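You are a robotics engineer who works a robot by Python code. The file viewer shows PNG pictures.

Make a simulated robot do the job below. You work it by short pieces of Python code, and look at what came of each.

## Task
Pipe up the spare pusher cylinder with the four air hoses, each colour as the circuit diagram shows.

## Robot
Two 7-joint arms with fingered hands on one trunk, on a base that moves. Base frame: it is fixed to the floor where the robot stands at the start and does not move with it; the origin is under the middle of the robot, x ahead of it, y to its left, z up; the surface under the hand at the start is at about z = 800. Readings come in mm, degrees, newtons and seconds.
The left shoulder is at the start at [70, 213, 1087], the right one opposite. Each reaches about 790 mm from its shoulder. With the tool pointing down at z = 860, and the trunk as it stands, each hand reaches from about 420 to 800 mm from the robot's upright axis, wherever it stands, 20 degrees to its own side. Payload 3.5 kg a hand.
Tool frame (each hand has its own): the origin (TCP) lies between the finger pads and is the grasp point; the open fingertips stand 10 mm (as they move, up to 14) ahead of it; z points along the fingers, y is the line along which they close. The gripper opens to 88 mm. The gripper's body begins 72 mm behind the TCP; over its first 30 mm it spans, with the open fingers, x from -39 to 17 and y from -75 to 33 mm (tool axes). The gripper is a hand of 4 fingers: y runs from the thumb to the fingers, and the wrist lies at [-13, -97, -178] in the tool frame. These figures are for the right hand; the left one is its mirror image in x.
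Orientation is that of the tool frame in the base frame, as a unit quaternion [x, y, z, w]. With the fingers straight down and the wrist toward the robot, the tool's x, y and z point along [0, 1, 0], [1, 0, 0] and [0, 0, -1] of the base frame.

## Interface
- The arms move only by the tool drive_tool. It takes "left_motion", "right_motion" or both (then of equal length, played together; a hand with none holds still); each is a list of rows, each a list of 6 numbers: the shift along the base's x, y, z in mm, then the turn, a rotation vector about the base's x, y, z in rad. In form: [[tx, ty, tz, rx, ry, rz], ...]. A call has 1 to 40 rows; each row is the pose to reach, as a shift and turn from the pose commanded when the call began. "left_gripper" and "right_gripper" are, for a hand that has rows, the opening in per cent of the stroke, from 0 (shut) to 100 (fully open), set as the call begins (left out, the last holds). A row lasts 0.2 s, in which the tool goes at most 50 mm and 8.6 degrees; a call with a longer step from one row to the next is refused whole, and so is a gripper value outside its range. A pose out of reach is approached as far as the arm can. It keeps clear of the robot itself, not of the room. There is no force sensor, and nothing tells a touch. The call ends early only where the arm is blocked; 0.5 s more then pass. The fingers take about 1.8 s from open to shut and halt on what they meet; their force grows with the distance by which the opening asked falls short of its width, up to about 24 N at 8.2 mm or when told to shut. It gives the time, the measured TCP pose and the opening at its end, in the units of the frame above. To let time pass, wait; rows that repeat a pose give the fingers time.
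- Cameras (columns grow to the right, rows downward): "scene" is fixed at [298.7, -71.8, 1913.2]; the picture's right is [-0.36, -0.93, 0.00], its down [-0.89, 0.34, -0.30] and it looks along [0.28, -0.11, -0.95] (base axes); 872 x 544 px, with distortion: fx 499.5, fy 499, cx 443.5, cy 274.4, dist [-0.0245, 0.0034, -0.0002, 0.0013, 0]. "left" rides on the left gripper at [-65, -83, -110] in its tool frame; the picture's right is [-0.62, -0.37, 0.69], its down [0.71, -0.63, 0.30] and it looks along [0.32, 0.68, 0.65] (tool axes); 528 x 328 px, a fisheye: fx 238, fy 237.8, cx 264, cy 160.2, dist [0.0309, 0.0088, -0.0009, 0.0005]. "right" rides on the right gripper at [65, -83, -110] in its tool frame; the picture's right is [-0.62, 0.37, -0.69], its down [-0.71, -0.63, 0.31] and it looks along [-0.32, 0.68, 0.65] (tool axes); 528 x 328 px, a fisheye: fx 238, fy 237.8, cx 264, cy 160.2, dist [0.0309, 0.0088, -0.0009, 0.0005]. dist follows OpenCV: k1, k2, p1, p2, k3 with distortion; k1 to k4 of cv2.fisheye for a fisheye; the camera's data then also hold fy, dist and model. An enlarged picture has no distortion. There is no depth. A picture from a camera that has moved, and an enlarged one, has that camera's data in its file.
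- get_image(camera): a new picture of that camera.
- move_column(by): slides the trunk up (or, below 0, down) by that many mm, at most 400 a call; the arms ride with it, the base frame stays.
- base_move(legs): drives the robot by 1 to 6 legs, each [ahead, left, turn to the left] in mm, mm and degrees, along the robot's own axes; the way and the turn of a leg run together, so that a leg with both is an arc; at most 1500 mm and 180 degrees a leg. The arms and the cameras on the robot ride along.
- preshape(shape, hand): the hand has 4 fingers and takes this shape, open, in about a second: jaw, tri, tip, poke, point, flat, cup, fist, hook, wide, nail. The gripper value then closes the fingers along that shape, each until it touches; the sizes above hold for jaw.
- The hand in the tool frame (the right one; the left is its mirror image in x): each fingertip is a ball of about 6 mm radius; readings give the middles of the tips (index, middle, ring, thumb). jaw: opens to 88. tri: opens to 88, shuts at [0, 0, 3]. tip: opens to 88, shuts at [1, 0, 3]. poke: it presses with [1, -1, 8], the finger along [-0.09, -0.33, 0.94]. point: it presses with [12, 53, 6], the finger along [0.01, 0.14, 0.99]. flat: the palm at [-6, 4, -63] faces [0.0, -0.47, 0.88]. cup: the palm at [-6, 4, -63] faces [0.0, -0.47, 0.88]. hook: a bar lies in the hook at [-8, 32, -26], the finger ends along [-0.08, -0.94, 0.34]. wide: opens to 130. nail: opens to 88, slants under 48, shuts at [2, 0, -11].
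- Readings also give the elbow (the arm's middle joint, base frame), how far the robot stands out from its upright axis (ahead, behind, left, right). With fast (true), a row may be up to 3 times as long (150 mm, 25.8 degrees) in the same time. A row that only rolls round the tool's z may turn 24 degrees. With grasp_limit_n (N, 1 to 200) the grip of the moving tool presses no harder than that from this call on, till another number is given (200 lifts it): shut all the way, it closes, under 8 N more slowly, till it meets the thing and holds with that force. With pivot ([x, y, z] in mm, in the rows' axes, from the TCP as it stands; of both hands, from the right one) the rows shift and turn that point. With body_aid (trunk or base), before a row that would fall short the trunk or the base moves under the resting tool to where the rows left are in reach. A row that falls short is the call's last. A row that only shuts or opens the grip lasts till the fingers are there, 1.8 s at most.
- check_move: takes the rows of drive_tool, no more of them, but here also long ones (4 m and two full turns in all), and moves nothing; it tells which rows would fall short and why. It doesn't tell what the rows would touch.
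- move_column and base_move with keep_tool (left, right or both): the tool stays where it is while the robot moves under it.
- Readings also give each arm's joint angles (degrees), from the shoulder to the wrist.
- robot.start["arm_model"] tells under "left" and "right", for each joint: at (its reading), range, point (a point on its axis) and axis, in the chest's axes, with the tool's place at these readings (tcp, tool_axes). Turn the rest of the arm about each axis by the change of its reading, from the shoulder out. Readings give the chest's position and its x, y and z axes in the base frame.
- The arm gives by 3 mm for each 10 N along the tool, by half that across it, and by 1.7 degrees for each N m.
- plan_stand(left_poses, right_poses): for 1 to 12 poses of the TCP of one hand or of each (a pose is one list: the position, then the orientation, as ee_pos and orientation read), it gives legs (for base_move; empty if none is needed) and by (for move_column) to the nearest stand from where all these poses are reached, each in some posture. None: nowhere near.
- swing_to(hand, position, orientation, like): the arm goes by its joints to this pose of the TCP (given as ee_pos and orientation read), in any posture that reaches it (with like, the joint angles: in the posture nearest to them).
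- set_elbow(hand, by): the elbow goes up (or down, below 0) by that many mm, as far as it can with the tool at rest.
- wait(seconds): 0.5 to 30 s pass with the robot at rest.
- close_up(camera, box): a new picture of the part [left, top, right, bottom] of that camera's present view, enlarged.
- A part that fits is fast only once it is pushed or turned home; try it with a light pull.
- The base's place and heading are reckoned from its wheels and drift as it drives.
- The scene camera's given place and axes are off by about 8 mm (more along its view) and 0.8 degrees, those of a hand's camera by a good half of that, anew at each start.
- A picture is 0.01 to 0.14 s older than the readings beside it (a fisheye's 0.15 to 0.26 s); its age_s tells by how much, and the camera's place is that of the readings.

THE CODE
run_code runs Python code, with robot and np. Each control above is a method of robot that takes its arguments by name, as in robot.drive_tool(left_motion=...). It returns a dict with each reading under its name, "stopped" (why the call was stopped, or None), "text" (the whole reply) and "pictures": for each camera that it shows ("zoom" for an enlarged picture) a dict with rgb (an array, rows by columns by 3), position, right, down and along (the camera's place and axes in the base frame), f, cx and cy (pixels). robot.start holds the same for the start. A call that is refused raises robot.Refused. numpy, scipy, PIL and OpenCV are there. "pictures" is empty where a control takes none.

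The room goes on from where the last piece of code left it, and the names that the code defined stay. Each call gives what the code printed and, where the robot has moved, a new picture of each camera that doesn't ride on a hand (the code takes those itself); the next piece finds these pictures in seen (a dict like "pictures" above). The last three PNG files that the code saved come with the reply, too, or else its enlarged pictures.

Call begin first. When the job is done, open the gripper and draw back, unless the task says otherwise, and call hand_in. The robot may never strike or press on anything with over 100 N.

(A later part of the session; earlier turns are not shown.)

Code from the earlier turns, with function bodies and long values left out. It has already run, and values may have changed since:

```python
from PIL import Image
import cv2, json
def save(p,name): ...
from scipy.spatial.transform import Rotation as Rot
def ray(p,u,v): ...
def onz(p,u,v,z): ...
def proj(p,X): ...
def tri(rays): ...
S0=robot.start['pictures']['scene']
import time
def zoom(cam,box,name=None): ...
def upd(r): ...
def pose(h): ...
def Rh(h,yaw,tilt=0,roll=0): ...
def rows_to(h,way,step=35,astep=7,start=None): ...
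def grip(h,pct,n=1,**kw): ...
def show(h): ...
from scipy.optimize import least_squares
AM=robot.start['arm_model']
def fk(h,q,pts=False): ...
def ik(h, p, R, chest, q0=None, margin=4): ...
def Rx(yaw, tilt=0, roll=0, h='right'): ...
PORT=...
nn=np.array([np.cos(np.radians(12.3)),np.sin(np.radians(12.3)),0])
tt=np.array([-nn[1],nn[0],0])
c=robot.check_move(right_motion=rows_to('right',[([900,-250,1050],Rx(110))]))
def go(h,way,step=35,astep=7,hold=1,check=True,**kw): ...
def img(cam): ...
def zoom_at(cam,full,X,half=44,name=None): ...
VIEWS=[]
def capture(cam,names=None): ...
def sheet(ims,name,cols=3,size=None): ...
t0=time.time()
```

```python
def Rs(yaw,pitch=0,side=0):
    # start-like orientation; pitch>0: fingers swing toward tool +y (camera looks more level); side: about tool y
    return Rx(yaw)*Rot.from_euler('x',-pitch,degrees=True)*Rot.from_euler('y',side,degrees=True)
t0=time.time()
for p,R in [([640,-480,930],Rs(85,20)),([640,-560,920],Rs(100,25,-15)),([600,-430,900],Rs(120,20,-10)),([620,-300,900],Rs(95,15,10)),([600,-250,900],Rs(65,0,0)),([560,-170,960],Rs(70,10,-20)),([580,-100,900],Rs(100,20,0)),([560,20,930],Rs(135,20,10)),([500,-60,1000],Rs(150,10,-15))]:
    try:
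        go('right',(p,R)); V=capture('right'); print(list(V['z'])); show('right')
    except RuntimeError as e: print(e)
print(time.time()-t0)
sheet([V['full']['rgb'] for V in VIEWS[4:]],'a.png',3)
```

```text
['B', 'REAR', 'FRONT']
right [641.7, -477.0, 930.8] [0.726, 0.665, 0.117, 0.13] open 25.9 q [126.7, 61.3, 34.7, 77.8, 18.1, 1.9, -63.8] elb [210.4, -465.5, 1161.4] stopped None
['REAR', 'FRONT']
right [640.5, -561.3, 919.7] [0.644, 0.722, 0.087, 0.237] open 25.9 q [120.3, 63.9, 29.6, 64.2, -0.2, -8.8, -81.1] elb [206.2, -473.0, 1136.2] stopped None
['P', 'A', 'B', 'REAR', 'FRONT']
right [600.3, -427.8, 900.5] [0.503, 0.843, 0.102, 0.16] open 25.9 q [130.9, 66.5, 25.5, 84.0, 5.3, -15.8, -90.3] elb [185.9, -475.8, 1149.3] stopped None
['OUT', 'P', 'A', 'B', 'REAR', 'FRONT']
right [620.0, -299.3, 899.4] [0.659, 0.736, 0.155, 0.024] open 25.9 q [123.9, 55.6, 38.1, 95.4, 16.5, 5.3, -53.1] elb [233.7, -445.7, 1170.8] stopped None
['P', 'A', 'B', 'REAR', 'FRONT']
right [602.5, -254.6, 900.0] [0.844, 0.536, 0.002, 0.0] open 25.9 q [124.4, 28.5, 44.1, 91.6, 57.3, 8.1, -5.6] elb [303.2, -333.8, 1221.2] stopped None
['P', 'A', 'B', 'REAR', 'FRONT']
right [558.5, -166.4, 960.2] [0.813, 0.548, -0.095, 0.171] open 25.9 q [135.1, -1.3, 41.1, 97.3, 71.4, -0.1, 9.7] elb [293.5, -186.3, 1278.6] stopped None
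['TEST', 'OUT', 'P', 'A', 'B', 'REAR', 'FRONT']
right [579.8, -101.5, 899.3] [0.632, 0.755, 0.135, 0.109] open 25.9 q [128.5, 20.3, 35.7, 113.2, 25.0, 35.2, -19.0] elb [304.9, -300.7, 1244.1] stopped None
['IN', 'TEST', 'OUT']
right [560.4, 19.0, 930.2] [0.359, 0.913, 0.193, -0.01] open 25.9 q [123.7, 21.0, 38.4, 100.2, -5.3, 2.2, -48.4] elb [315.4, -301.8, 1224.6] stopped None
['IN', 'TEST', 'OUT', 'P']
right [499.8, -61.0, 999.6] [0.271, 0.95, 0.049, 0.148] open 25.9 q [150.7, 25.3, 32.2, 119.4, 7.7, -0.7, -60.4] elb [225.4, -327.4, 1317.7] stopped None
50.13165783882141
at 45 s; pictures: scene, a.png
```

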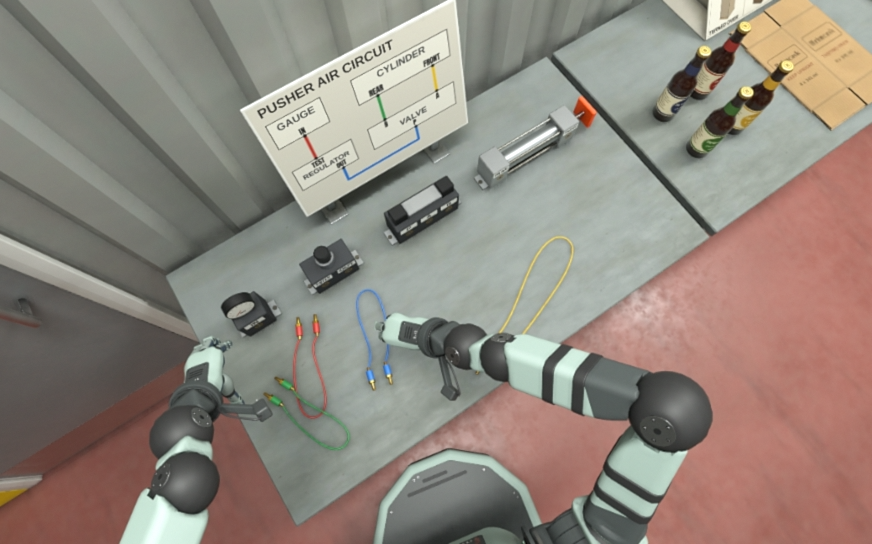

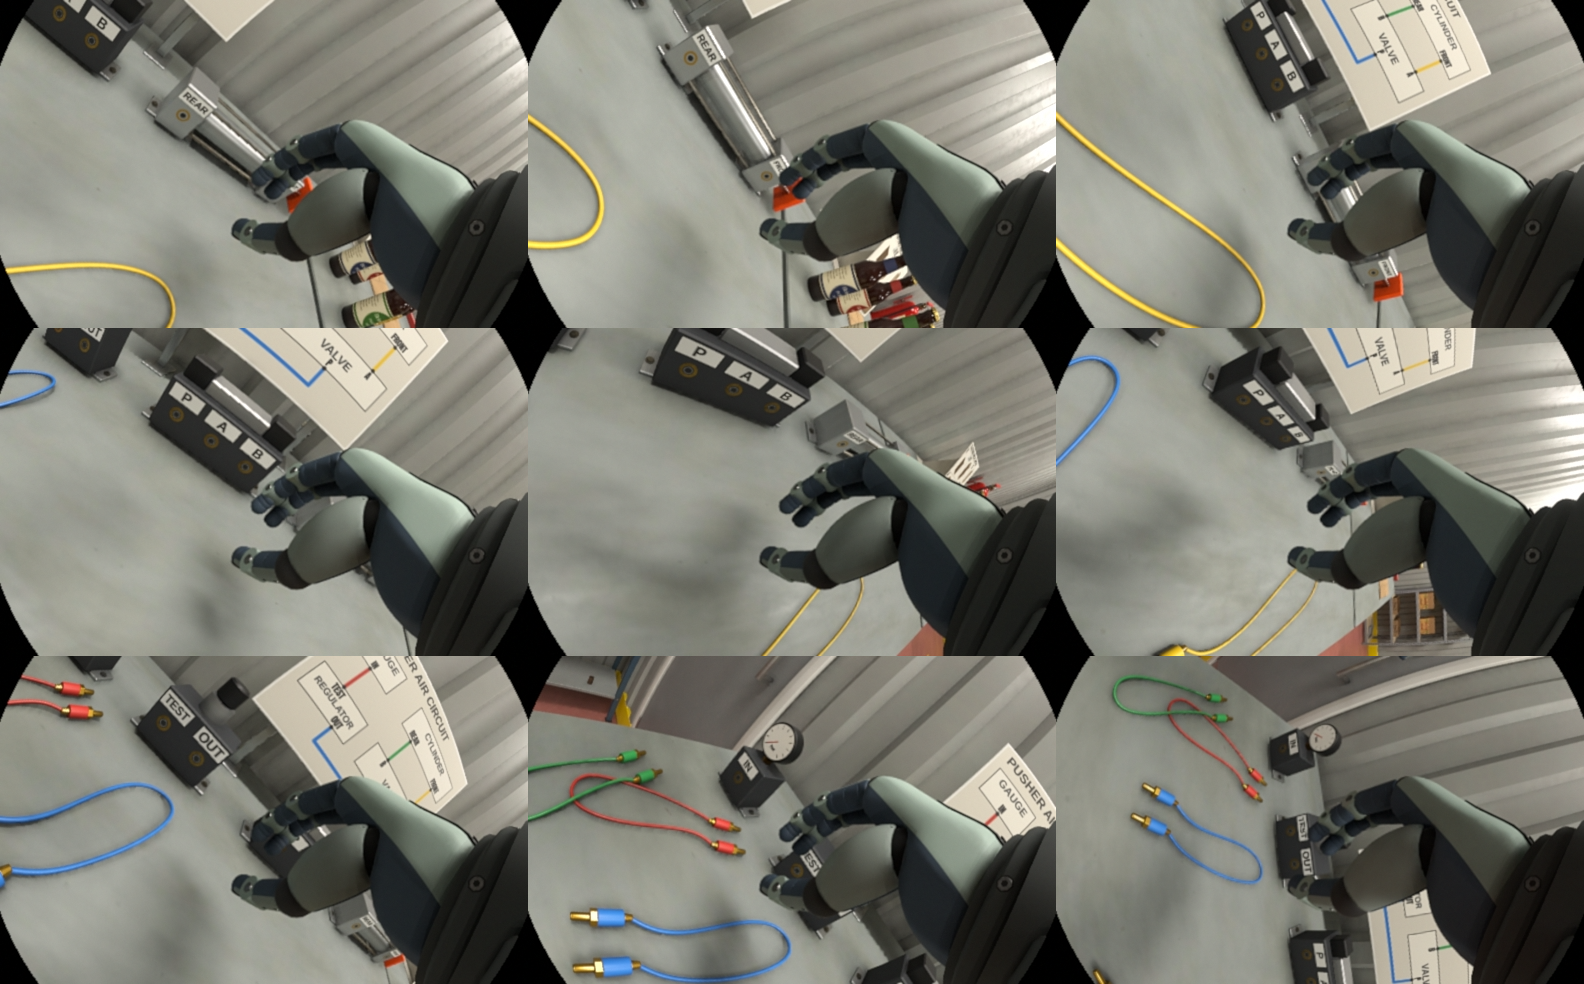

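```python
def Ry(yaw,pitch=0,side=0):  # yaw of tool y
    return Rs(yaw+90,pitch,side)
go('right',([480,-450,1050],Rx(90)))
upd(robot.preshape(shape='tri',hand='left')); grip('left',30)
n0=len(VIEWS)
for p,R in [([520,230,960],Ry(0,10,0)),([520,130,910],Ry(0,20,10)),([560,60,930],Ry(-30,15,-10)),([540,0,930],Ry(25,15,15)),([580,-80,930],Ry(-20,20,0)),([560,-150,960],Ry(-45,20,10)),([500,250,920],Ry(-35,20,0)),([500,200,1000],Ry(30,0,-10))]:
    try:
        go('left',(p,R)); V=capture('left'); print(list(V['z'])); show('left')
    except RuntimeError as e: print(e)
sheet([V['full']['rgb'] for V in VIEWS[n0:]],'a.png',3)
go('left',([400,400,1050],Ry(20)))
V=capture('scene')
sheet([z['rgb'] for z in V['z'].values()],'b.png',4,(352,352))
```

```text
['IN', 'TEST', 'OUT']
left [519.1, 229.9, 958.5] [0.703, 0.705, 0.061, 0.063] open 26.7 q [148.7, 41.9, 32.2, 123.9, 41.6, 17.5, -20.2] elb [210.9, 398.8, 1268.8] stopped None
['IN', 'TEST', 'OUT']
left [519.6, 131.8, 910.3] [0.684, 0.704, 0.182, 0.061] open 26.7 q [134.5, 6.0, 39.8, 125.1, 59.7, 35.1, 20.3] elb [297.1, 224.0, 1279.1] stopped None
['TEST', 'OUT', 'P', 'A', 'B', 'REAR']
left [560.5, 58.8, 929.0] [0.861, 0.485, -0.006, 0.156] open 26.7 q [127.6, 31.4, 40.6, 108.5, 10.3, 9.1, -42.6] elb [291.6, 350.1, 1227.3] stopped None
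CHECK: left hand would fall short: row 9, 10, 11 (row 9: the arm would meet the robot's body; short by 3.0 mm and 3.0 degrees; the last pose is in reach with the trunk moved by 100.0 mm; with body_aid the robot looks for a place from which the rows are in reach)
left fingertips at the last pose, as now bent (base frame): [[561.0, 3.0, 931.0], [554.0, 15.0, 935.0], [520.0, 0.0, 979.0], [523.0, -7.0, 924.0]]
unreachable
['TEST', 'OUT', 'P', 'A', 'B', 'REAR']
left [580.7, -78.3, 931.6] [0.808, 0.564, 0.097, 0.142] open 26.7 q [124.8, -1.5, 51.2, 95.5, 34.9, 24.6, -12.6] elb [321.3, 184.2, 1238.3] stopped None
['P', 'A', 'B', 'REAR', 'FRONT']
left [560.2, -151.8, 961.7] [0.9, 0.39, 0.146, 0.128] open 26.7 q [127.7, -6.6, 51.9, 89.9, 23.0, 16.0, -33.4] elb [309.1, 157.5, 1249.4] stopped None
['IN', 'TEST', 'OUT', 'P', 'A', 'B']
left [500.3, 252.0, 916.1] [0.873, 0.455, 0.08, 0.153] open 26.7 q [153.1, 66.2, 10.5, 120.9, 7.0, 0.0, -79.3] elb [152.1, 478.1, 1181.8] stopped None
['IN', 'TEST', 'OUT']
left [498.6, 198.3, 1002.6] [0.498, 0.863, -0.042, 0.076] open 26.7 q [157.1, 22.7, 32.9, 121.3, 49.7, -3.1, 25.3] elb [200.2, 314.4, 1331.9] stopped None
at 72 s; pictures: scene, a.png, b.png
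```

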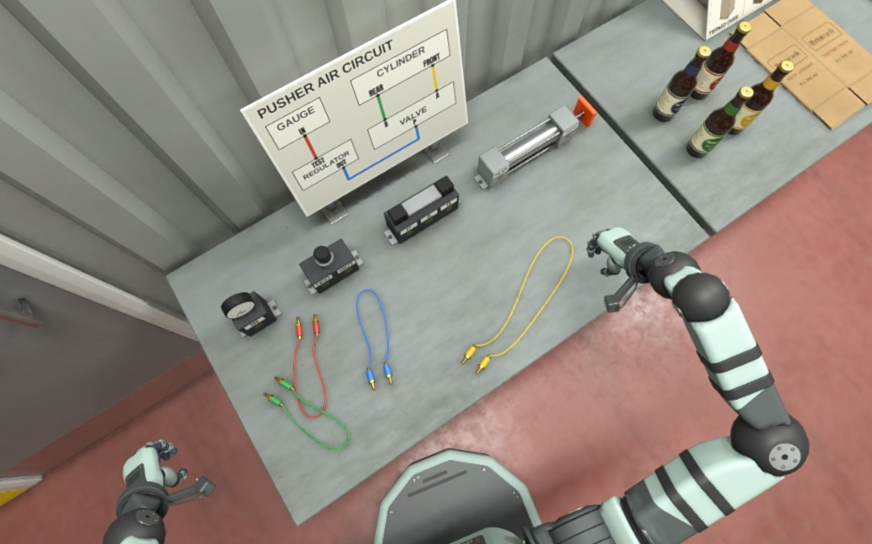

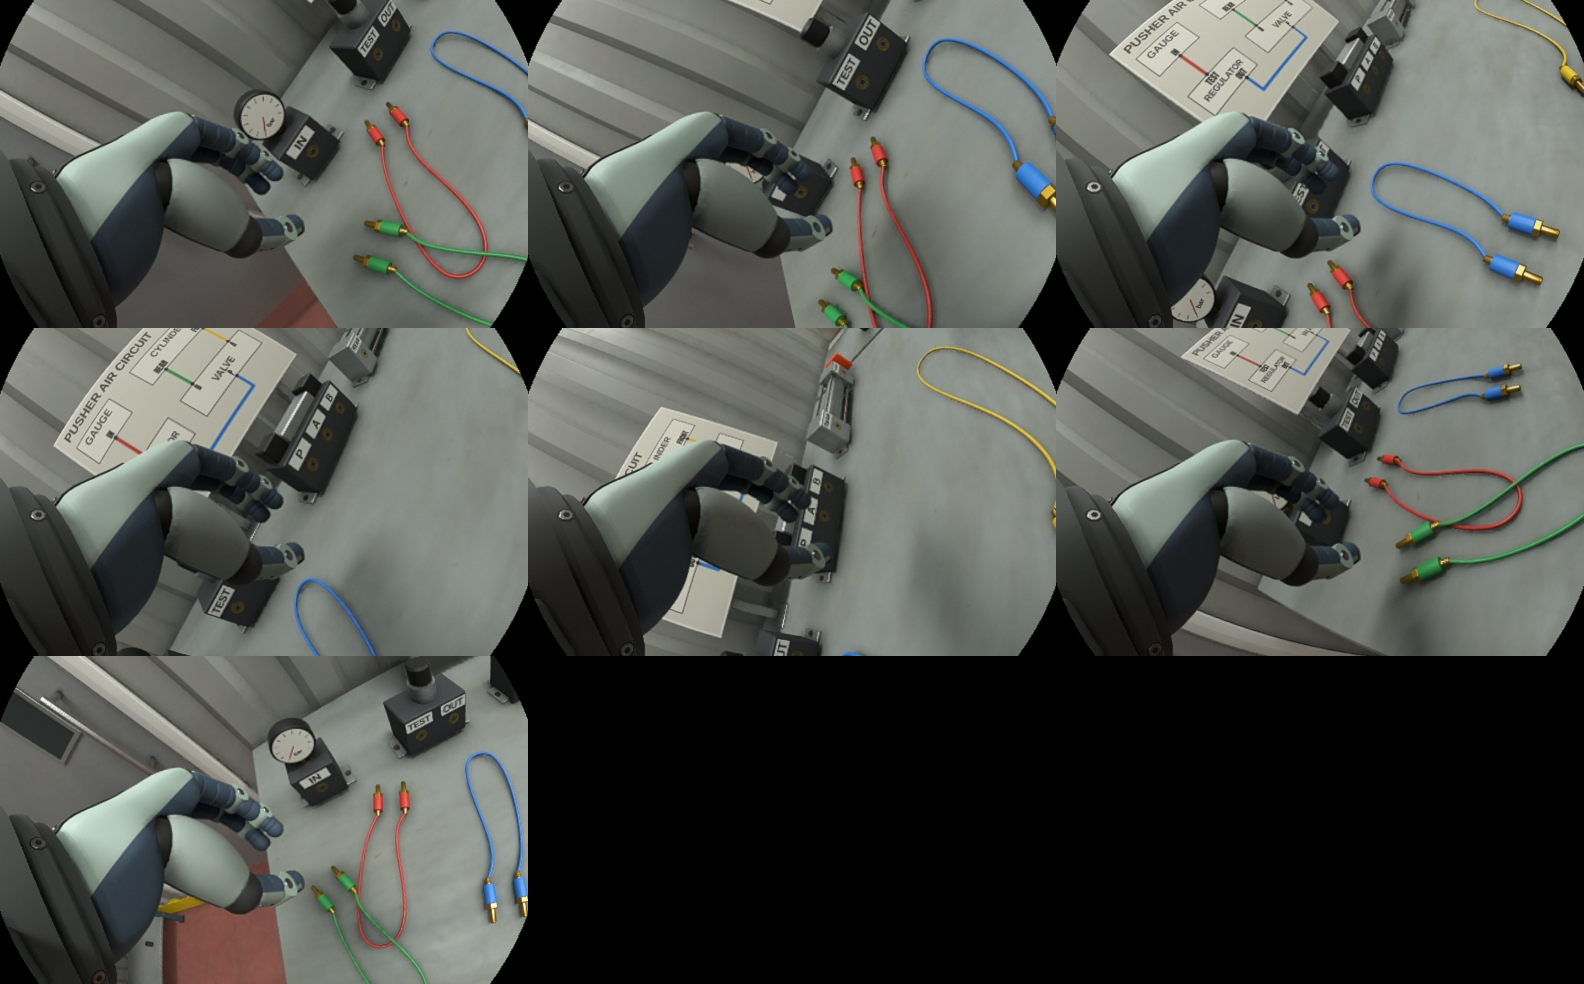

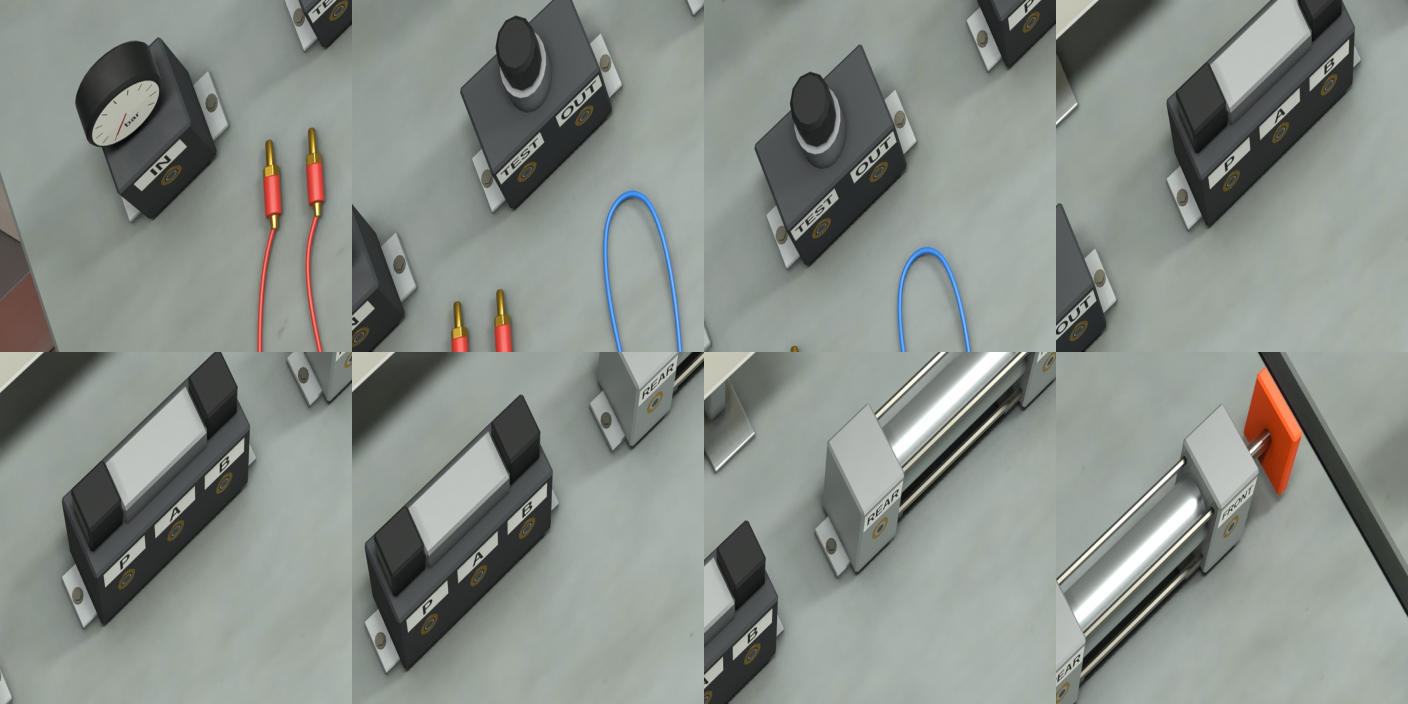

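```python
def projN(p,X):
    X=np.asarray(X,float)-p['position']; z=X@p['along']
    return np.stack([p['cx']+p['f']*(X@p['right'])/z,p['cy']+p['f']*(X@p['down'])/z],-1)
def rectify(p,C,e1,e2,half=30,res=0.2):
    s=np.arange(-half,half+1e-6,res); a,b=np.meshgrid(s,s)
    X=np.array(C,float)+a[...,None]*e1+b[...,None]*e2
    uv=projN(p,X).astype(np.float32)
    return cv2.remap(p['rgb'],uv[...,0],uv[...,1],cv2.INTER_LINEAR),s
EZ=np.array([0,0,1.])
def find_ring(p,C,half=30,res=0.2,t=None):
    t=tt if t is None else t
    im,s=rectify(p,C,-t,-EZ,half,res); f=cv2.GaussianBlur(im,(0,0),1.2).astype(float)
    y=(f[...,0]-f[...,2])/(f[...,0]+f[...,2]+20)
    m=((y>0.2)&(f[...,1]>0.55*f[...,0])&(f[...,1]<0.95*f[...,0])).astype(np.uint8)
    cs,_=cv2.findContours(m,cv2.RETR_EXTERNAL,cv2.CHAIN_APPROX_NONE); best=None
    for c in cs:
        if len(c)<60: continue
        (x,yy),(a,b),an=cv2.fitEllipse(c); A=cv2.contourArea(c)
        if 13<a*res<23 and 13<b*res<24 and abs(A/(np.pi*a*b/4)-1)<0.03:
            pts=c[:,0,:]-[x,yy]; Rm=Rot.from_euler('z',an,degrees=True).as_matrix()[:2,:2]; q=pts@Rm
            e=np.std(np.hypot(q[:,0]/(a/2),q[:,1]/(b/2)))
            if e<0.035 and (best is None or e<best[0]): best=(e,x,yy,a,b,an)
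    out=im.copy()
    if best is None: return None,out
    e,x,yy,a,b,an=best
    cv2.ellipse(out,((x,yy),(a,b),an),(0,255,0),1); cv2.circle(out,(int(x),int(yy)),1,(255,0,0),-1)
    X=np.array(C,float)-t*(s[0]+x*res)-EZ*(s[0]+yy*res)
    return (projN(p,X),a*res,b*res,e),out
OBS=[];ims=[]
for i,V in enumerate(VIEWS):
    for k,z in V['z'].items():
        d,o=find_ring(z,PORT[k])
        if d is not None:
            OBS.append((i,k,d[0])); cv2.putText(o,f"{i}{k} {d[1]:.1f} {d[2]:.1f}",(5,25),0,0.8,(255,255,0),2); ims.append(o)
print(len(OBS)); sheet(ims,'a.png',10,(160,160))
```

```text
76
at 72 s; pictures: a.png
```

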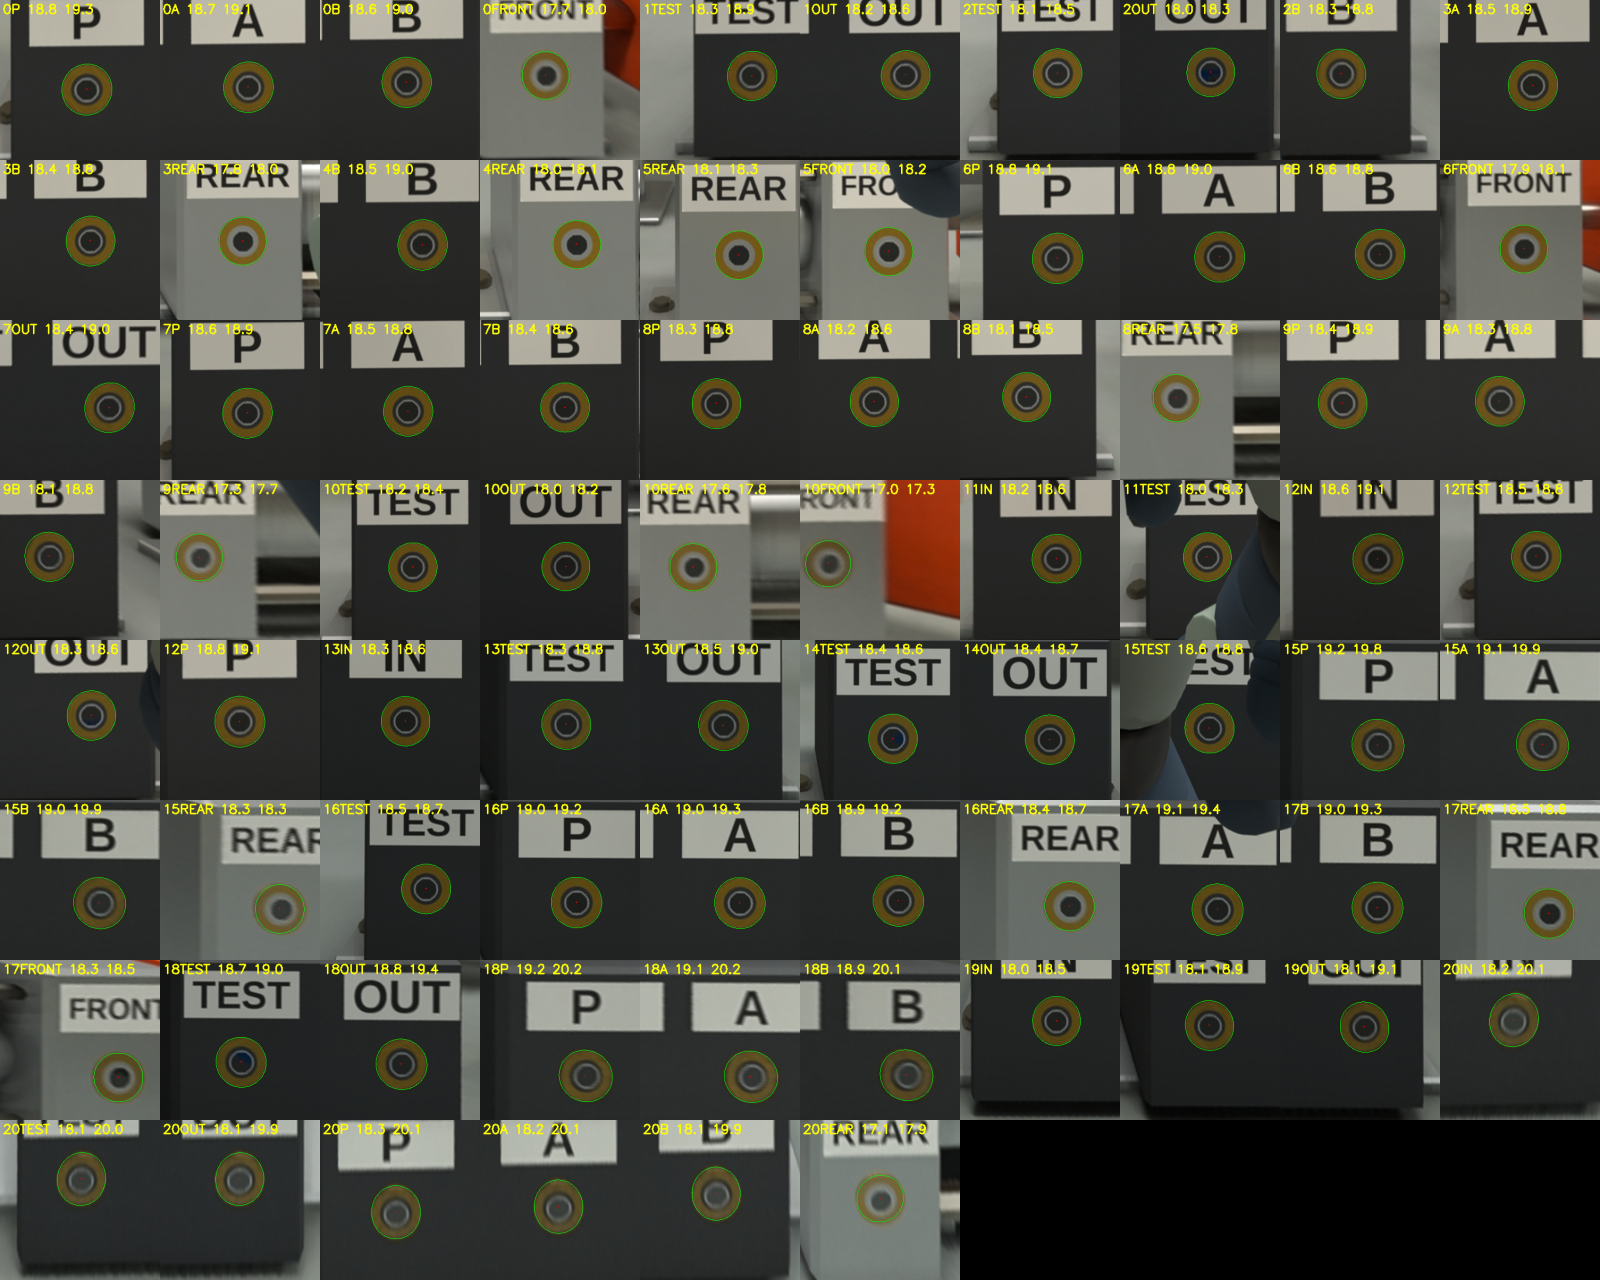

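```python
CAL={c:np.zeros(6) for c in ('left','right','scene')}
def fix(p,cam,d=None):
    d=CAL[cam] if d is None else d
    M=np.c_[p['right'],p['down'],p['along']]; U,_,Vt=np.linalg.svd(M); M=U@Vt
    q=dict(p); q['position']=np.array(p['position'])+M@d[:3]
    M2=M@Rot.from_rotvec(np.radians(d[3:])).as_matrix()
    q['right'],q['down'],q['along']=M2.T
    return q
names=list(PORT); cams=['left','right','scene']
def unpack(x):
    P={k:x[3*i:3*i+3] for i,k in enumerate(names)}; C={c:x[24+6*i:30+6*i] for i,c in enumerate(cams)}
    return P,C,x[42:].reshape(-1,6)
def resid(x,sp,sa,raw=False):
    P,C,D=unpack(x); out=[]
    for i,k,uv in OBS:
        V=VIEWS[i]; p=fix(V['z'][k],V['cam'],C[V['cam']]+D[i]); o,d=ray(p,*uv)
        w=P[k]-o; e=w-d*(w@d); e1=np.cross(d,EZ); e1/=np.linalg.norm(e1); e2=np.cross(d,e1)
        out+= [e@e1,e@e2]
    if raw: return np.array(out).reshape(-1,2)
    out=list(np.array(out)/0.1)
    for c in cams: out+=list(C[c][:3]/(8 if c=='scene' else 5))+list(C[c][3:]/0.8)
    out+=list((D/[sp,sp,sp,sa,sa,sa]).ravel())
    return np.array(out)
x0=np.r_[np.array([PORT[k] for k in names],float).ravel(),np.zeros(18+6*len(VIEWS))]
t0=time.time()
s=least_squares(lambda x:resid(np.r_[x,np.zeros(6*len(VIEWS))],1,1),x0[:42])
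x1=np.r_[s.x,np.zeros(6*len(VIEWS))]
P,C,D=unpack(x1); E=resid(x1,1,1,True)
print(time.time()-t0,'rms',E.std()); 
for k in names: print(k,P[k])
for c in cams: print(c,C[c])
for (i,k,uv),e in zip(OBS,E): print(i,k,e,end=' | ')
```

```text
3.3743674755096436 rms 0.5319655539051564
IN [662.77 226.27 841.89]
TEST [699.91  60.5  841.81]
OUT [713.25   1.78 841.57]
P [ 749.43 -159.19  841.28]
A [ 761.67 -212.87  841.12]
B [ 774.12 -266.67  841.13]
REAR [ 806.8  -413.02  841.47]
FRONT [ 852.01 -617.36  841.25]
left [-3.67  1.87  1.93 -0.47 -0.59 -0.38]
right [-1.85 -0.54  0.92  0.05  0.26  0.33]
scene [-2.51  0.31 -3.81  0.35  0.01  0.1 ]
0 P [ 0.77 -0.58] | 0 A [ 0.81 -0.61] | 0 B [ 0.93 -0.92] | 0 FRONT [ 0.12 -0.25] | 1 TEST [0.19 0.23] | 1 OUT [0.65 0.3 ] | 2 TEST [-1.09  0.75] | 2 OUT [-0.62  0.99] | 2 B [0.48 0.58] | 3 A [-0.24  0.23] | 3 B [0.15 0.04] | 3 REAR [ 0.31 -0.07] | 4 B [-0.96  0.71] | 4 REAR [-1.09  1.01] | 5 REAR [ 1.26 -0.59] | 5 FRONT [ 0.27 -0.06] | 6 P [-0.35 -0.26] | 6 A [-0.2 -0.1] | 6 B [ 0.04 -0.19] | 6 FRONT [-0.41  0.14] | 7 OUT [ 0.26 -0.79] | 7 P [ 0.29 -0.45] | 7 A [ 0.35 -0.38] | 7 B [ 0.37 -0.56] | 8 P [ 0.35 -0.15] | 8 A [ 0.25 -0.14] | 8 B [-0.04 -0.27] | 8 REAR [-0.64  0.15] | 9 P [0.79 0.33] | 9 A [0.74 0.49] | 9 B [0.7  0.36] | 9 REAR [0.92 0.54] | 10 TEST [-0.9  -0.56] | 10 OUT [-0.3  -0.37] | 10 REAR [ 0.14 -0.92] | 10 FRONT [ 0.02 -0.53] | 11 IN [-0.27  0.43] | 11 TEST [0.84 0.12] | 12 IN [-1.07  0.22] | 12 TEST [-1.    0.32] | 12 OUT [-0.65  0.41] | 12 P [-0.86  0.59] | 13 IN [0.19 0.27] | 13 TEST [-0.08  0.87] | 13 OUT [0.19 1.03] | 14 TEST [ 0.77 -0.15] | 14 OUT [0.69 0.  ] | 15 TEST [ 0.07 -0.23] | 15 P [-0.45  0.21] | 15 A [-0.44  0.39] | 15 B [-0.46  0.08] | 15 REAR [ 0.26 -0.4 ] | 16 TEST [1.18 0.06] | 16 P [-0.27  0.49] | 16 A [-0.38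  0.55] | 16 B [-0.46  0.63] | 16 REAR [-0.04  0.42] | 17 A [-0.73 -0.27] | 17 B [-0.96 -0.11] | 17 REAR [-0.84  0.  ] | 17 FRONT [0.01 0.69] | 18 TEST [-0.32 -0.44] | 18 OUT [-0.19 -0.47] | 18 P [ 0.22 -0.25] | 18 A [ 0.27 -0.28] | 18 B [ 0.29 -0.35] | 19 IN [ 0.94 -1.14] | 19 TEST [-0.07 -1.1 ] | 19 OUT [-0.11 -1.06] | 20 IN [ 0.07 -0.12] | 20 TEST [-0.11  0.1 ] | 20 OUT [ 0.1  -0.01] | 20 P [0.06 0.13] | 20 A [-0.01  0.17] | 20 B [-0.04 -0.19] | 20 REAR [-0.05 -0.05] |
at 72 s; pictures: none, as the robot has not moved
```

```python
from scipy.sparse import lil_matrix
def solve(x0,sp,sa):
    nres=len(resid(x0,sp,sa)); Sp=lil_matrix((nres,len(x0)))
    for j,(i,k,uv) in enumerate(OBS):
        a=names.index(k); c=cams.index(VIEWS[i]['cam'])
        for rr in (2*j,2*j+1):
            Sp[rr,3*a:3*a+3]=1; Sp[rr,24+6*c:30+6*c]=1; Sp[rr,42+6*i:48+6*i]=1
    for j in range(len(x0)-24): Sp[2*len(OBS)+j,24+j]=1
    from scipy.optimize._numdiff import approx_derivative,group_columns
    g=group_columns(Sp); x=x0.copy()
    for it in range(4):
        J=approx_derivative(lambda x:resid(x,sp,sa),x,sparsity=(Sp,g),abs_step=1e-4).toarray(); r=resid(x,sp,sa)
        x=x-np.linalg.solve(J.T@J,J.T@r)
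    r=resid(x,sp,sa); H=J.T@J
    ev=-0.5*r@r-0.5*np.linalg.slogdet(H)[1]-3*len(VIEWS)*np.log(sp*sa)
    return x,ev,np.sqrt(np.diag(np.linalg.inv(H)))
for sp,sa in [(0.3,0.02),(0.5,0.02),(0.5,0.06),(0.3,0.06),(0.3,0.12),(0.7,0.06),(0.15,0.12),(0.5,0.12)]:
    x,ev,sd=solve(x1,sp,sa); print(sp,sa,round(ev,1),resid(x,sp,sa,True).std().round(3))
```

```text
0.3 0.02 -322.1 0.058
0.5 0.02 -279.8 0.046
0.5 0.06 -276.2 0.034
0.3 0.06 -294.2 0.046
0.3 0.12 -294.4 0.044
0.7 0.06 -273.5 0.03
0.15 0.12 -319.9 0.072
0.5 0.12 -284.7 0.032
at 72 s; pictures: none, as the robot has not moved
```

```python
xs,ev,sd=solve(x1,0.6,0.05)
P,C,D=unpack(xs)
for k in names: print(k,P[k],sd[3*names.index(k):3*names.index(k)+3],round(P[k]@nn,1),round(P[k]@tt,1))
for c in cams: print(c,C[c],sd[24+6*cams.index(c):30+6*cams.index(c)])
print(D)
for c in cams: CAL[c]=C[c].copy()
CAL['scene']=C['scene']+D[20]
PORT={k:P[k].copy() for k in names}
def vfix(i,p): return fix(p,VIEWS[i]['cam'],C[VIEWS[i]['cam']]+D[i])
A=np.array([PORT[k] for k in names]); print(np.degrees(np.arctan(-np.polyfit(A[3:,1],A[3:,0],1)[0])))
for a,b in [('TEST','OUT'),('P','B'),('REAR','FRONT')]:
    d=PORT[a]-PORT[b]; print(a,b,np.linalg.norm(d),np.degrees(np.arctan2(-d[0],d[1])))
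save(VIEWS[2]['z']['TEST'],'a.png'); save(VIEWS[19]['z']['IN'],'b.png');save(VIEWS[11]['z']['IN'],'c.png')
```

```text
IN [662.84 226.65 840.95] [0.64 0.62 0.85] 695.9 80.2
TEST [699.82  60.62 841.1 ] [0.51 0.52 0.78] 696.7 -89.9
OUT [712.89   2.01 841.1 ] [0.48 0.51 0.78] 697.0 -149.9
P [ 748.87 -159.11  841.15] [0.47 0.52 0.77] 697.8 -315.0
A [ 760.89 -212.79  841.16] [0.48 0.53 0.77] 698.1 -370.0
B [ 772.9  -266.46  841.22] [0.51 0.53 0.78] 698.4 -425.0
REAR [ 805.58 -412.76  841.34] [0.64 0.59 0.83] 699.2 -574.9
FRONT [ 851.46 -617.83  841.43] [1.02 0.84 0.9 ] 700.3 -785.0
left [-3.87  4.26  3.9  -0.09 -0.46 -0.35] [0.84 0.65 0.56 0.07 0.08 0.05]
right [-1.29 -0.66  0.2  -0.03  0.1   0.28] [0.7  0.55 0.49 0.06 0.06 0.05]
scene [-1.73 -0.12 -3.49  0.28 -0.03  0.17] [4.4  6.25 1.54 0.31 0.22 0.1 ]
[[ 0.83 -0.02  0.09 -0.01  0.03  0.05]
 [ 0.07  0.35  0.09 -0.01  0.   -0.  ]
 [-1.11 -0.12 -0.82 -0.02 -0.03 -0.01]
 [-0.04  0.4  -0.46 -0.01 -0.   -0.  ]
 [-1.3  -0.03 -0.06 -0.   -0.04 -0.01]
 [ 0.7   0.24  0.66 -0.01  0.03 -0.  ]
 [ 0.16 -0.58 -0.23  0.01  0.01  0.02]
 [ 0.37 -0.27  0.38 -0.01  0.02  0.04]
 [ 0.26  0.08  1.1   0.02 -0.01 -0.03]
 [ 0.22  0.75  0.25 -0.05  0.    0.01]
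 [ 0.23 -0.21 -1.14  0.02  0.02 -0.05]
 [ 0.03  0.26 -0.8  -0.   -0.02 -0.04]
 [-0.43 -0.86  0.93  0.08 -0.02  0.02]
 [ 0.49  0.21  0.29 -0.01  0.01  0.05]
 [ 0.49 -0.9  -0.19  0.03  0.02 -0.  ]
 [-0.25  0.45  0.14  0.   -0.   -0.  ]
 [ 0.24  0.24 -0.04 -0.02  0.   -0.  ]
 [-0.4   0.81 -0.07 -0.02 -0.01  0.02]
 [-0.43  0.22  0.04 -0.01 -0.02 -0.01]
 [-0.19 -0.98 -0.11  0.03  0.   -0.05]
 [-0.01 -0.   -0.02  0.   -0.    0.  ]]
12.604135982533172
TEST OUT 60.052949925990255 12.57166087567008
P B 109.99666861276694 12.613924620099667
REAR FRONT 210.13138479610214 12.610406822739426
at 72 s; pictures: a.png, b.png, c.png
```

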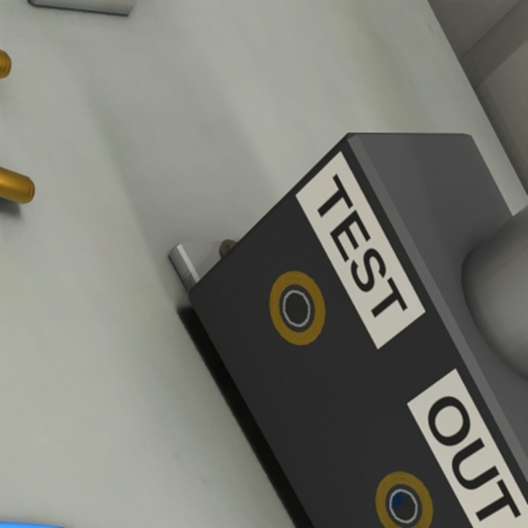

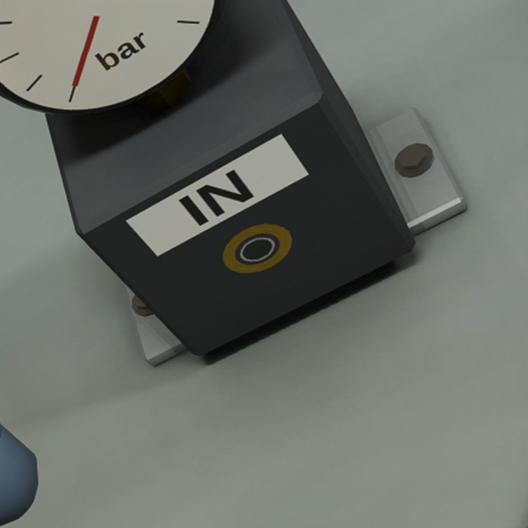

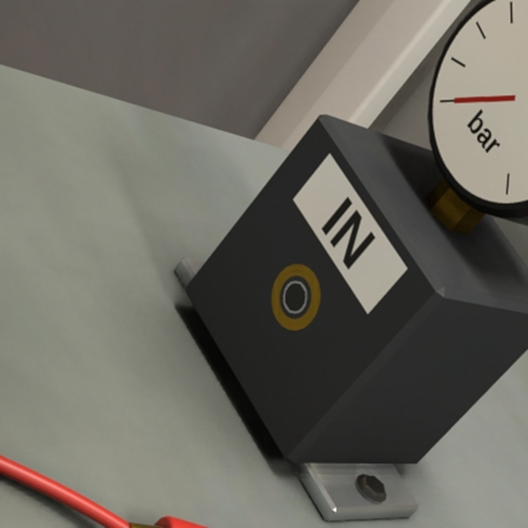

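```python
YAW=12.6
nn=np.array([np.cos(np.radians(YAW)),np.sin(np.radians(YAW)),0]); tt=np.array([-nn[1],nn[0],0])
def T(X): X=np.array(X); return np.array([X@nn,X@tt,X[2]])
def W(n,t,z): return n*nn+t*tt+z*EZ
for k in names: print(k,T(PORT[k]))
a=vfix(19,VIEWS[19]['z']['IN']); b=vfix(11,VIEWS[11]['z']['IN'])
for n,u,v in [('bolt',(414,158),(370,486)),('topR',(320,99),(440,294)),('topL',(80,232),(322,116)),('botR',(412,247),(288,458)),('footcorner',(467,207),(328,519)),('needle',(95,17),(514,99))]:
    X,e=tri([ray(a,*u),ray(b,*v)]); print(n,T(X),e)
Sf=fix(S0,'scene')
def ortho(p,n0,n1,t0,t1,z,res=1.0):
    ns=np.arange(n1,n0,-res); ts=np.arange(t1,t0,-res); b,a=np.meshgrid(ts,ns)
    X=a[...,None]*nn+b[...,None]*tt+z*EZ; uv=projN(p,X).astype(np.float32)
    return cv2.remap(p['rgb'],uv[...,0],uv[...,1],cv2.INTER_LINEAR)
# plug close-ups from scene and two stored hand views
z1=zoom('scene',[340,350,420,400],'a.png')
save(VIEWS[11]['full'],'b.png')
def big(p,box,k=4):
    return cv2.resize(p['rgb'][box[1]:box[3],box[0]:box[2]],None,fx=k,fy=k,interpolation=cv2.INTER_CUBIC)
Image.fromarray(big(VIEWS[11]['full'],[20,230,160,328],6)).save('b.png')
Image.fromarray(big(VIEWS[15]['full'],[400,200,528,300],6)).save('c.png')
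```

```text
IN [696.32  76.6  840.95]
TEST [696.19 -93.5  841.1 ]
OUT [ 696.16 -153.55  841.1 ]
P [ 696.13 -318.64  841.15]
A [ 696.15 -373.65  841.16]
B [ 696.16 -428.64  841.22]
REAR [ 696.14 -578.56  841.34]
FRONT [ 696.18 -788.69  841.43]
bolt [725.38  32.38 809.2 ] [0.39, 0.39]
topR [697.22  42.59 878.98] [0.34, 0.34]
topL [697.53 110.02 879.55] [0.42, 0.42]
botR [697.02  42.97 809.37] [0.2, 0.2]
footcorner [706.71  25.62 802.57] [0.33, 0.33]
needle [715.08  77.12 922.1 ] [0.12, 0.12]
at 72 s; pictures: a.png, b.png, c.png
```

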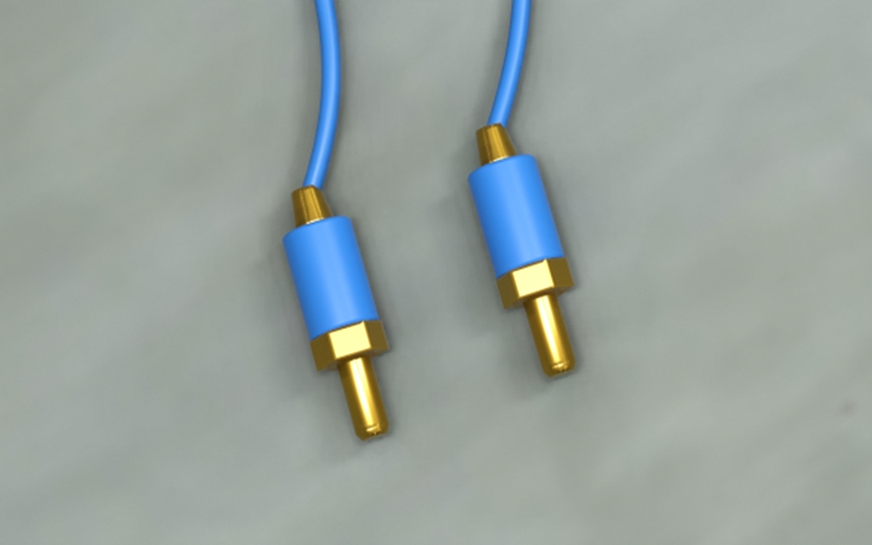

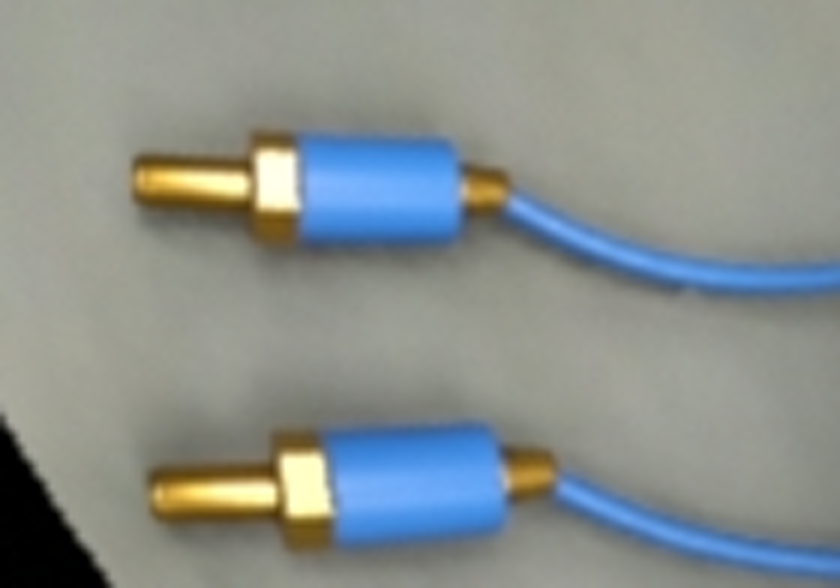

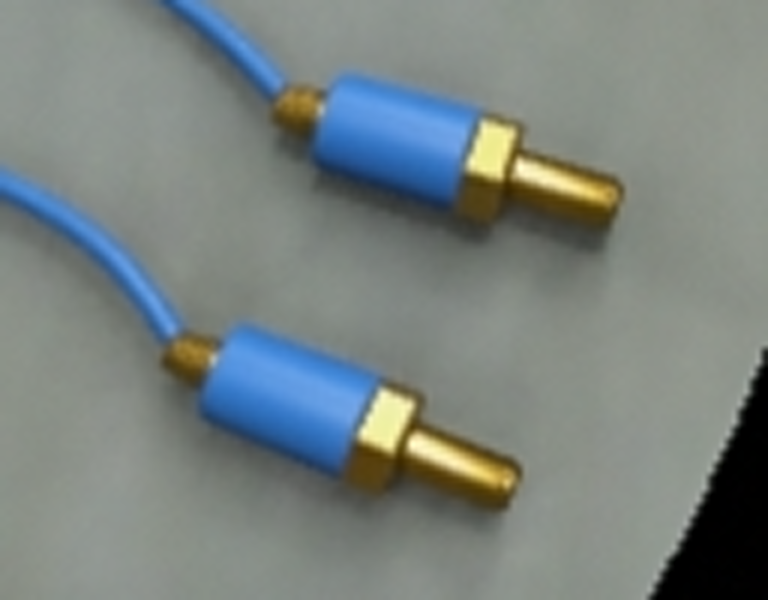

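```python
zs=fix(z1,'scene'); a=vfix(11,VIEWS[11]['full']); b=vfix(15,VIEWS[15]['full'])
def B(uv,box,k=6): return (box[0]+(uv[0]+.5)/k-.5,box[1]+(uv[1]+.5)/k-.5)
for n,u,v,w in [('tipL',(372,434),(134,181),(518,485)),('tipR',(560,371),(150,493),(622,207)),('rearL',(306,190),(510,190),(170,350)),('rearR',(490,127),(555,474),(280,103))]:
    X,e=tri([ray(zs,*u),ray(a,*B(v,[20,230])),ray(b,*B(w,[400,200]))]); print(n,X,T(X),e)
zc=809.7
pts=[(374,438),(353,358),(346,332),(318,225),(305,187)]
Q=[onz(zs,*u,zc) for u in pts]; print([round(np.linalg.norm(q-Q[0]),1) for q in Q])
print('dia',np.linalg.norm(onz(zs,295,287,zc)-onz(zs,364,268,zc)),np.linalg.norm(onz(zs,346,396,zc)-onz(zs,377,388,zc)))
# hose lengths from the scene picture
Sf=fix(img('scene'),'scene')
H=dict(red=[(299,341),(294,365),(294,385),(300,408),(312,417),(324,409),(325,390),(316,360),(315,338)],blue=[(369,367),(369,350),(361,325),(357,303),(363,292),(373,291),(382,305),(388,335),(387,362)],green=[(295,391),(305,403),(330,417),(346,430),(348,441),(338,449),(320,443),(298,425),(282,406)],yellow=[(477,346),(497,335),(515,305),(530,265),(548,241),(565,238),(573,250),(565,275),(540,308),(520,338),(491,356)])
for k,v in H.items():
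    q=np.array([onz(Sf,*u,805) for u in v]); print(k,np.linalg.norm(np.diff(q,axis=0),axis=1).sum().round(0))
# board corners: scene + right view 0 / left view 15
print('board',tri([ray(Sf,467,122),ray(vfix(0,VIEWS[0]['full']),367,127)]),tri([ray(Sf,457,0),ray(vfix(0,VIEWS[0]['full']),482,73)]))
for uv,uv2 in [((467,122),(367,127)),((457,0),(482,73))]: print(T(tri([ray(Sf,*uv),ray(vfix(0,VIEWS[0]['full']),*uv2)])[0]))
for n,uv in dict(corner_near=(297,523),corner_far=(167,273),corner_nr=(711,235),corner_fr=(549,57),red1=(299,328),red2=(316,325),blue1=(371,378),blue2=(388,372),g1=(286,384),g2=(274,400),y1=(470,353),y2=(484,364),bot=(697,152)).items():
    print(n,T(onz(Sf,*uv,805)))
```

```text
tipL [443.2   36.75 811.32] [440.54 -60.82 811.32] [0.33, 0.33, 0.38]
tipR [441.14  -1.74 810.57] [430.14 -97.93 810.57] [0.38, 0.37, 0.57]
rearL [494.68  34.4  809.63] [490.27 -74.34 809.63] [0.53, 0.38, 0.22]
rearR [492.88  -4.81 809.08] [ 479.96 -112.22  809.08] [0.15, 0.17, 0.07]
[np.float64(0.0), np.float64(16.5), np.float64(21.9), np.float64(44.2), np.float64(52.4)]
dia 14.28186878232867 6.353285966610903
red 373.0
blue 376.0
green 350.0
yellow 724.0
board (array([ 895.22, -357.15,  974.75]), [0.06, 0.06]) (array([ 983.05, -361.18, 1222.68]), [0.68, 0.68])
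[ 795.75 -543.84  974.75]
[ 880.58 -566.93 1222.68]
corner_near [302.6  209.81 805.  ]
corner_far [945.45 206.95 805.  ]
corner_nr [ 299.47 -924.8   805.  ]
corner_fr [ 936.   -923.63  805.  ]
red1 [654.01   9.64 805.  ]
red2 [638.47 -25.98 805.  ]
blue1 [467.25 -67.95 805.  ]
blue2 [ 457.5  -105.95  805.  ]
g1 [560.14  94.28 805.  ]
g2 [544.5 132.6 805. ]
y1 [ 391.13 -279.91  805.  ]
y2 [ 353.81 -291.63  805.  ]
bot [  488.31 -1055.2    805.  ]
at 72 s; pictures: none, as the robot has not moved
```

```python
go('left',([230,470,950],Ry(-20,10)))
go('left',([200,470,780],Ry(-50,20)))
upd(robot.wait(seconds=0.5)); p=img('left'); Image.fromarray(big(p,[0,0,528,328],2)).save('a.png'); UL=fix(p,'left'); show('left')
go('left',([260,470,1000],Ry(0,0)))
```

```text
CHECK: left hand would fall short: row 1, 2, 3, 4, 5, 6, 7, 8 (row 1: joint 1, 5 at its end (1 is at the shoulder); short by 33.0 mm and 6.0 degrees; another posture of the arm reaches the last pose; with body_aid the robot looks for a place from which the rows are in reach)
left fingertips at the last pose, as now bent (base frame): [[246.0, 457.0, 949.0], [251.0, 470.0, 950.0], [224.0, 495.0, 995.0], [212.0, 477.0, 944.0]]
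Traceback (most recent call last):
  File "code17", line 2, in <module>
    go('left',([230,470,950],Ry(-20,10)))
    ~~^^^^^^^^^^^^^^^^^^^^^^^^^^^^^^^^^^^
  File "code8", line 9, in go
    print('CHECK:',c['text']); raise RuntimeError('unreachable')
                               ^^^^^^^^^^^^^^^^^^^^^^^^^^^^^^^^^
RuntimeError: unreachable
at 72 s; pictures: scene
```

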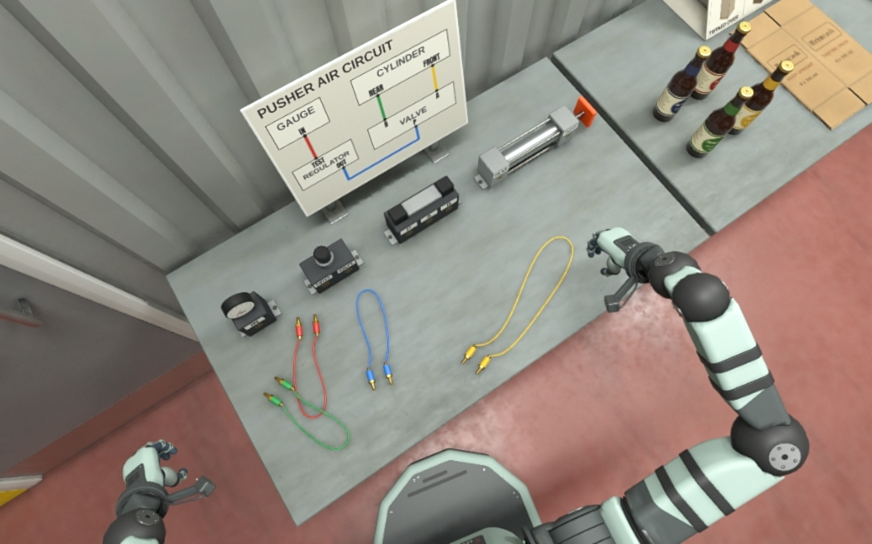

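```python
def can(h,way,**kw):
    if isinstance(way,tuple): way=[way]
    c=robot.check_move(**{h+'_motion':rows_to(h,way,**kw)}); return c['text'].split('\n')[0]
show('left')
for way in [[([420,500,950],Ry(-10,10)),([400,500,700],Ry(-55,10))],[([420,520,950],Ry(-10,10)),([400,520,720],Ry(-45,0))],[([420,520,950],Ry(-10,10)),([380,500,680],Ry(-60,0))]]:
    print(can('left',way))
```

```text
left [419.7, 361.1, 1039.7] [0.561, 0.828, -0.011, 0.013] open 26.7 q [170.8, 64.6, 40.1, 124.0, 82.9, -3.7, -19.5] elb [114.1, 472.8, 1223.8] stopped None
left hand would fall short: row 1, 2, 3, 4, 5, 6 (row 1: joint 1, 5 at its end (1 is at the shoulder); short by 23.0 mm and 4.0 degrees; another posture of the arm reaches the last pose; with body_aid the robot looks for a place from which the rows are in reach)
left hand would fall short: row 1, 2, 3, 4, 5, 6, 7 (row 1: joint 1, 5 at its end (1 is at the shoulder); short by 21.0 mm and 4.0 degrees; another posture of the arm reaches the last pose; with body_aid the robot looks for a place from which the rows are in reach)
left hand would fall short: row 1, 2, 3, 4, 5, 6, 7 (row 1: joint 1, 5 at its end (1 is at the shoulder); short by 21.0 mm and 4.0 degrees; another posture of the arm reaches the last pose; with body_aid the robot looks for a place from which the rows are in reach)
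at 72 s; pictures: scene
```

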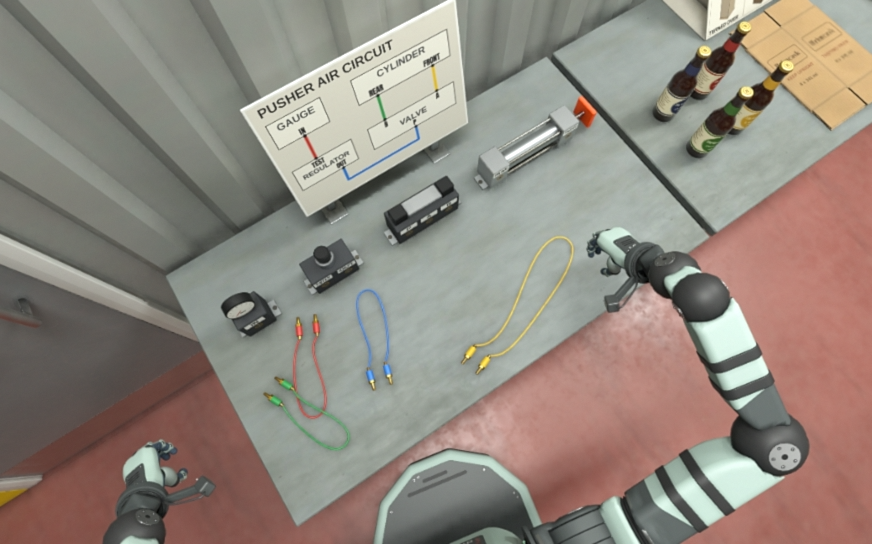

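```python
def go(h,way,step=35,astep=7,hold=1,check=True,**kw):
    if isinstance(way,tuple): way=[way]
    rows=rows_to(h,way,step,astep); rows+= [rows[-1]]*hold
    assert len(rows)<=40,len(rows)
    if check:
        c=robot.check_move(**{h+'_motion':rows})
        if 'every row is in reach' not in c['text']:
            print('CHECK:',c['text']); raise RuntimeError('unreachable')
    p0,R0=pose(h)
    r=upd(robot.drive_tool(**{h+'_motion':rows},**kw))
    p,R=pose(h); ep=p-(p0+rows[-1][:3]); ea=np.degrees((R*(Rot.from_rotvec(rows[-1][3:])*R0).inv()).magnitude())
    if r['stopped'] or np.linalg.norm(ep)>6 or ea>2:
        print('WARN',r['stopped'],ep,ea); print(r['text'][:600]); raise RuntimeError('short')
    return r
way=[([480,380,1000],Ry(0,10)),([470,480,900],Ry(-20,10)),([400,500,700],Ry(-55,10))]
print(can('left',way))
go('left',way)
upd(robot.wait(seconds=0.5)); p=img('left'); Image.fromarray(big(p,[0,0,528,328],2)).save('a.png'); UL=fix(p,'left'); show('left')
```

```text
every row is in reach
left [401.1, 500.4, 698.7] [0.95, 0.3, 0.025, 0.085] open 26.7 q [92.8, 75.2, 28.0, 63.5, -14.0, -54.9, -112.3] elb [159.6, 495.3, 1063.2] stopped None
at 77 s; pictures: scene, a.png
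```

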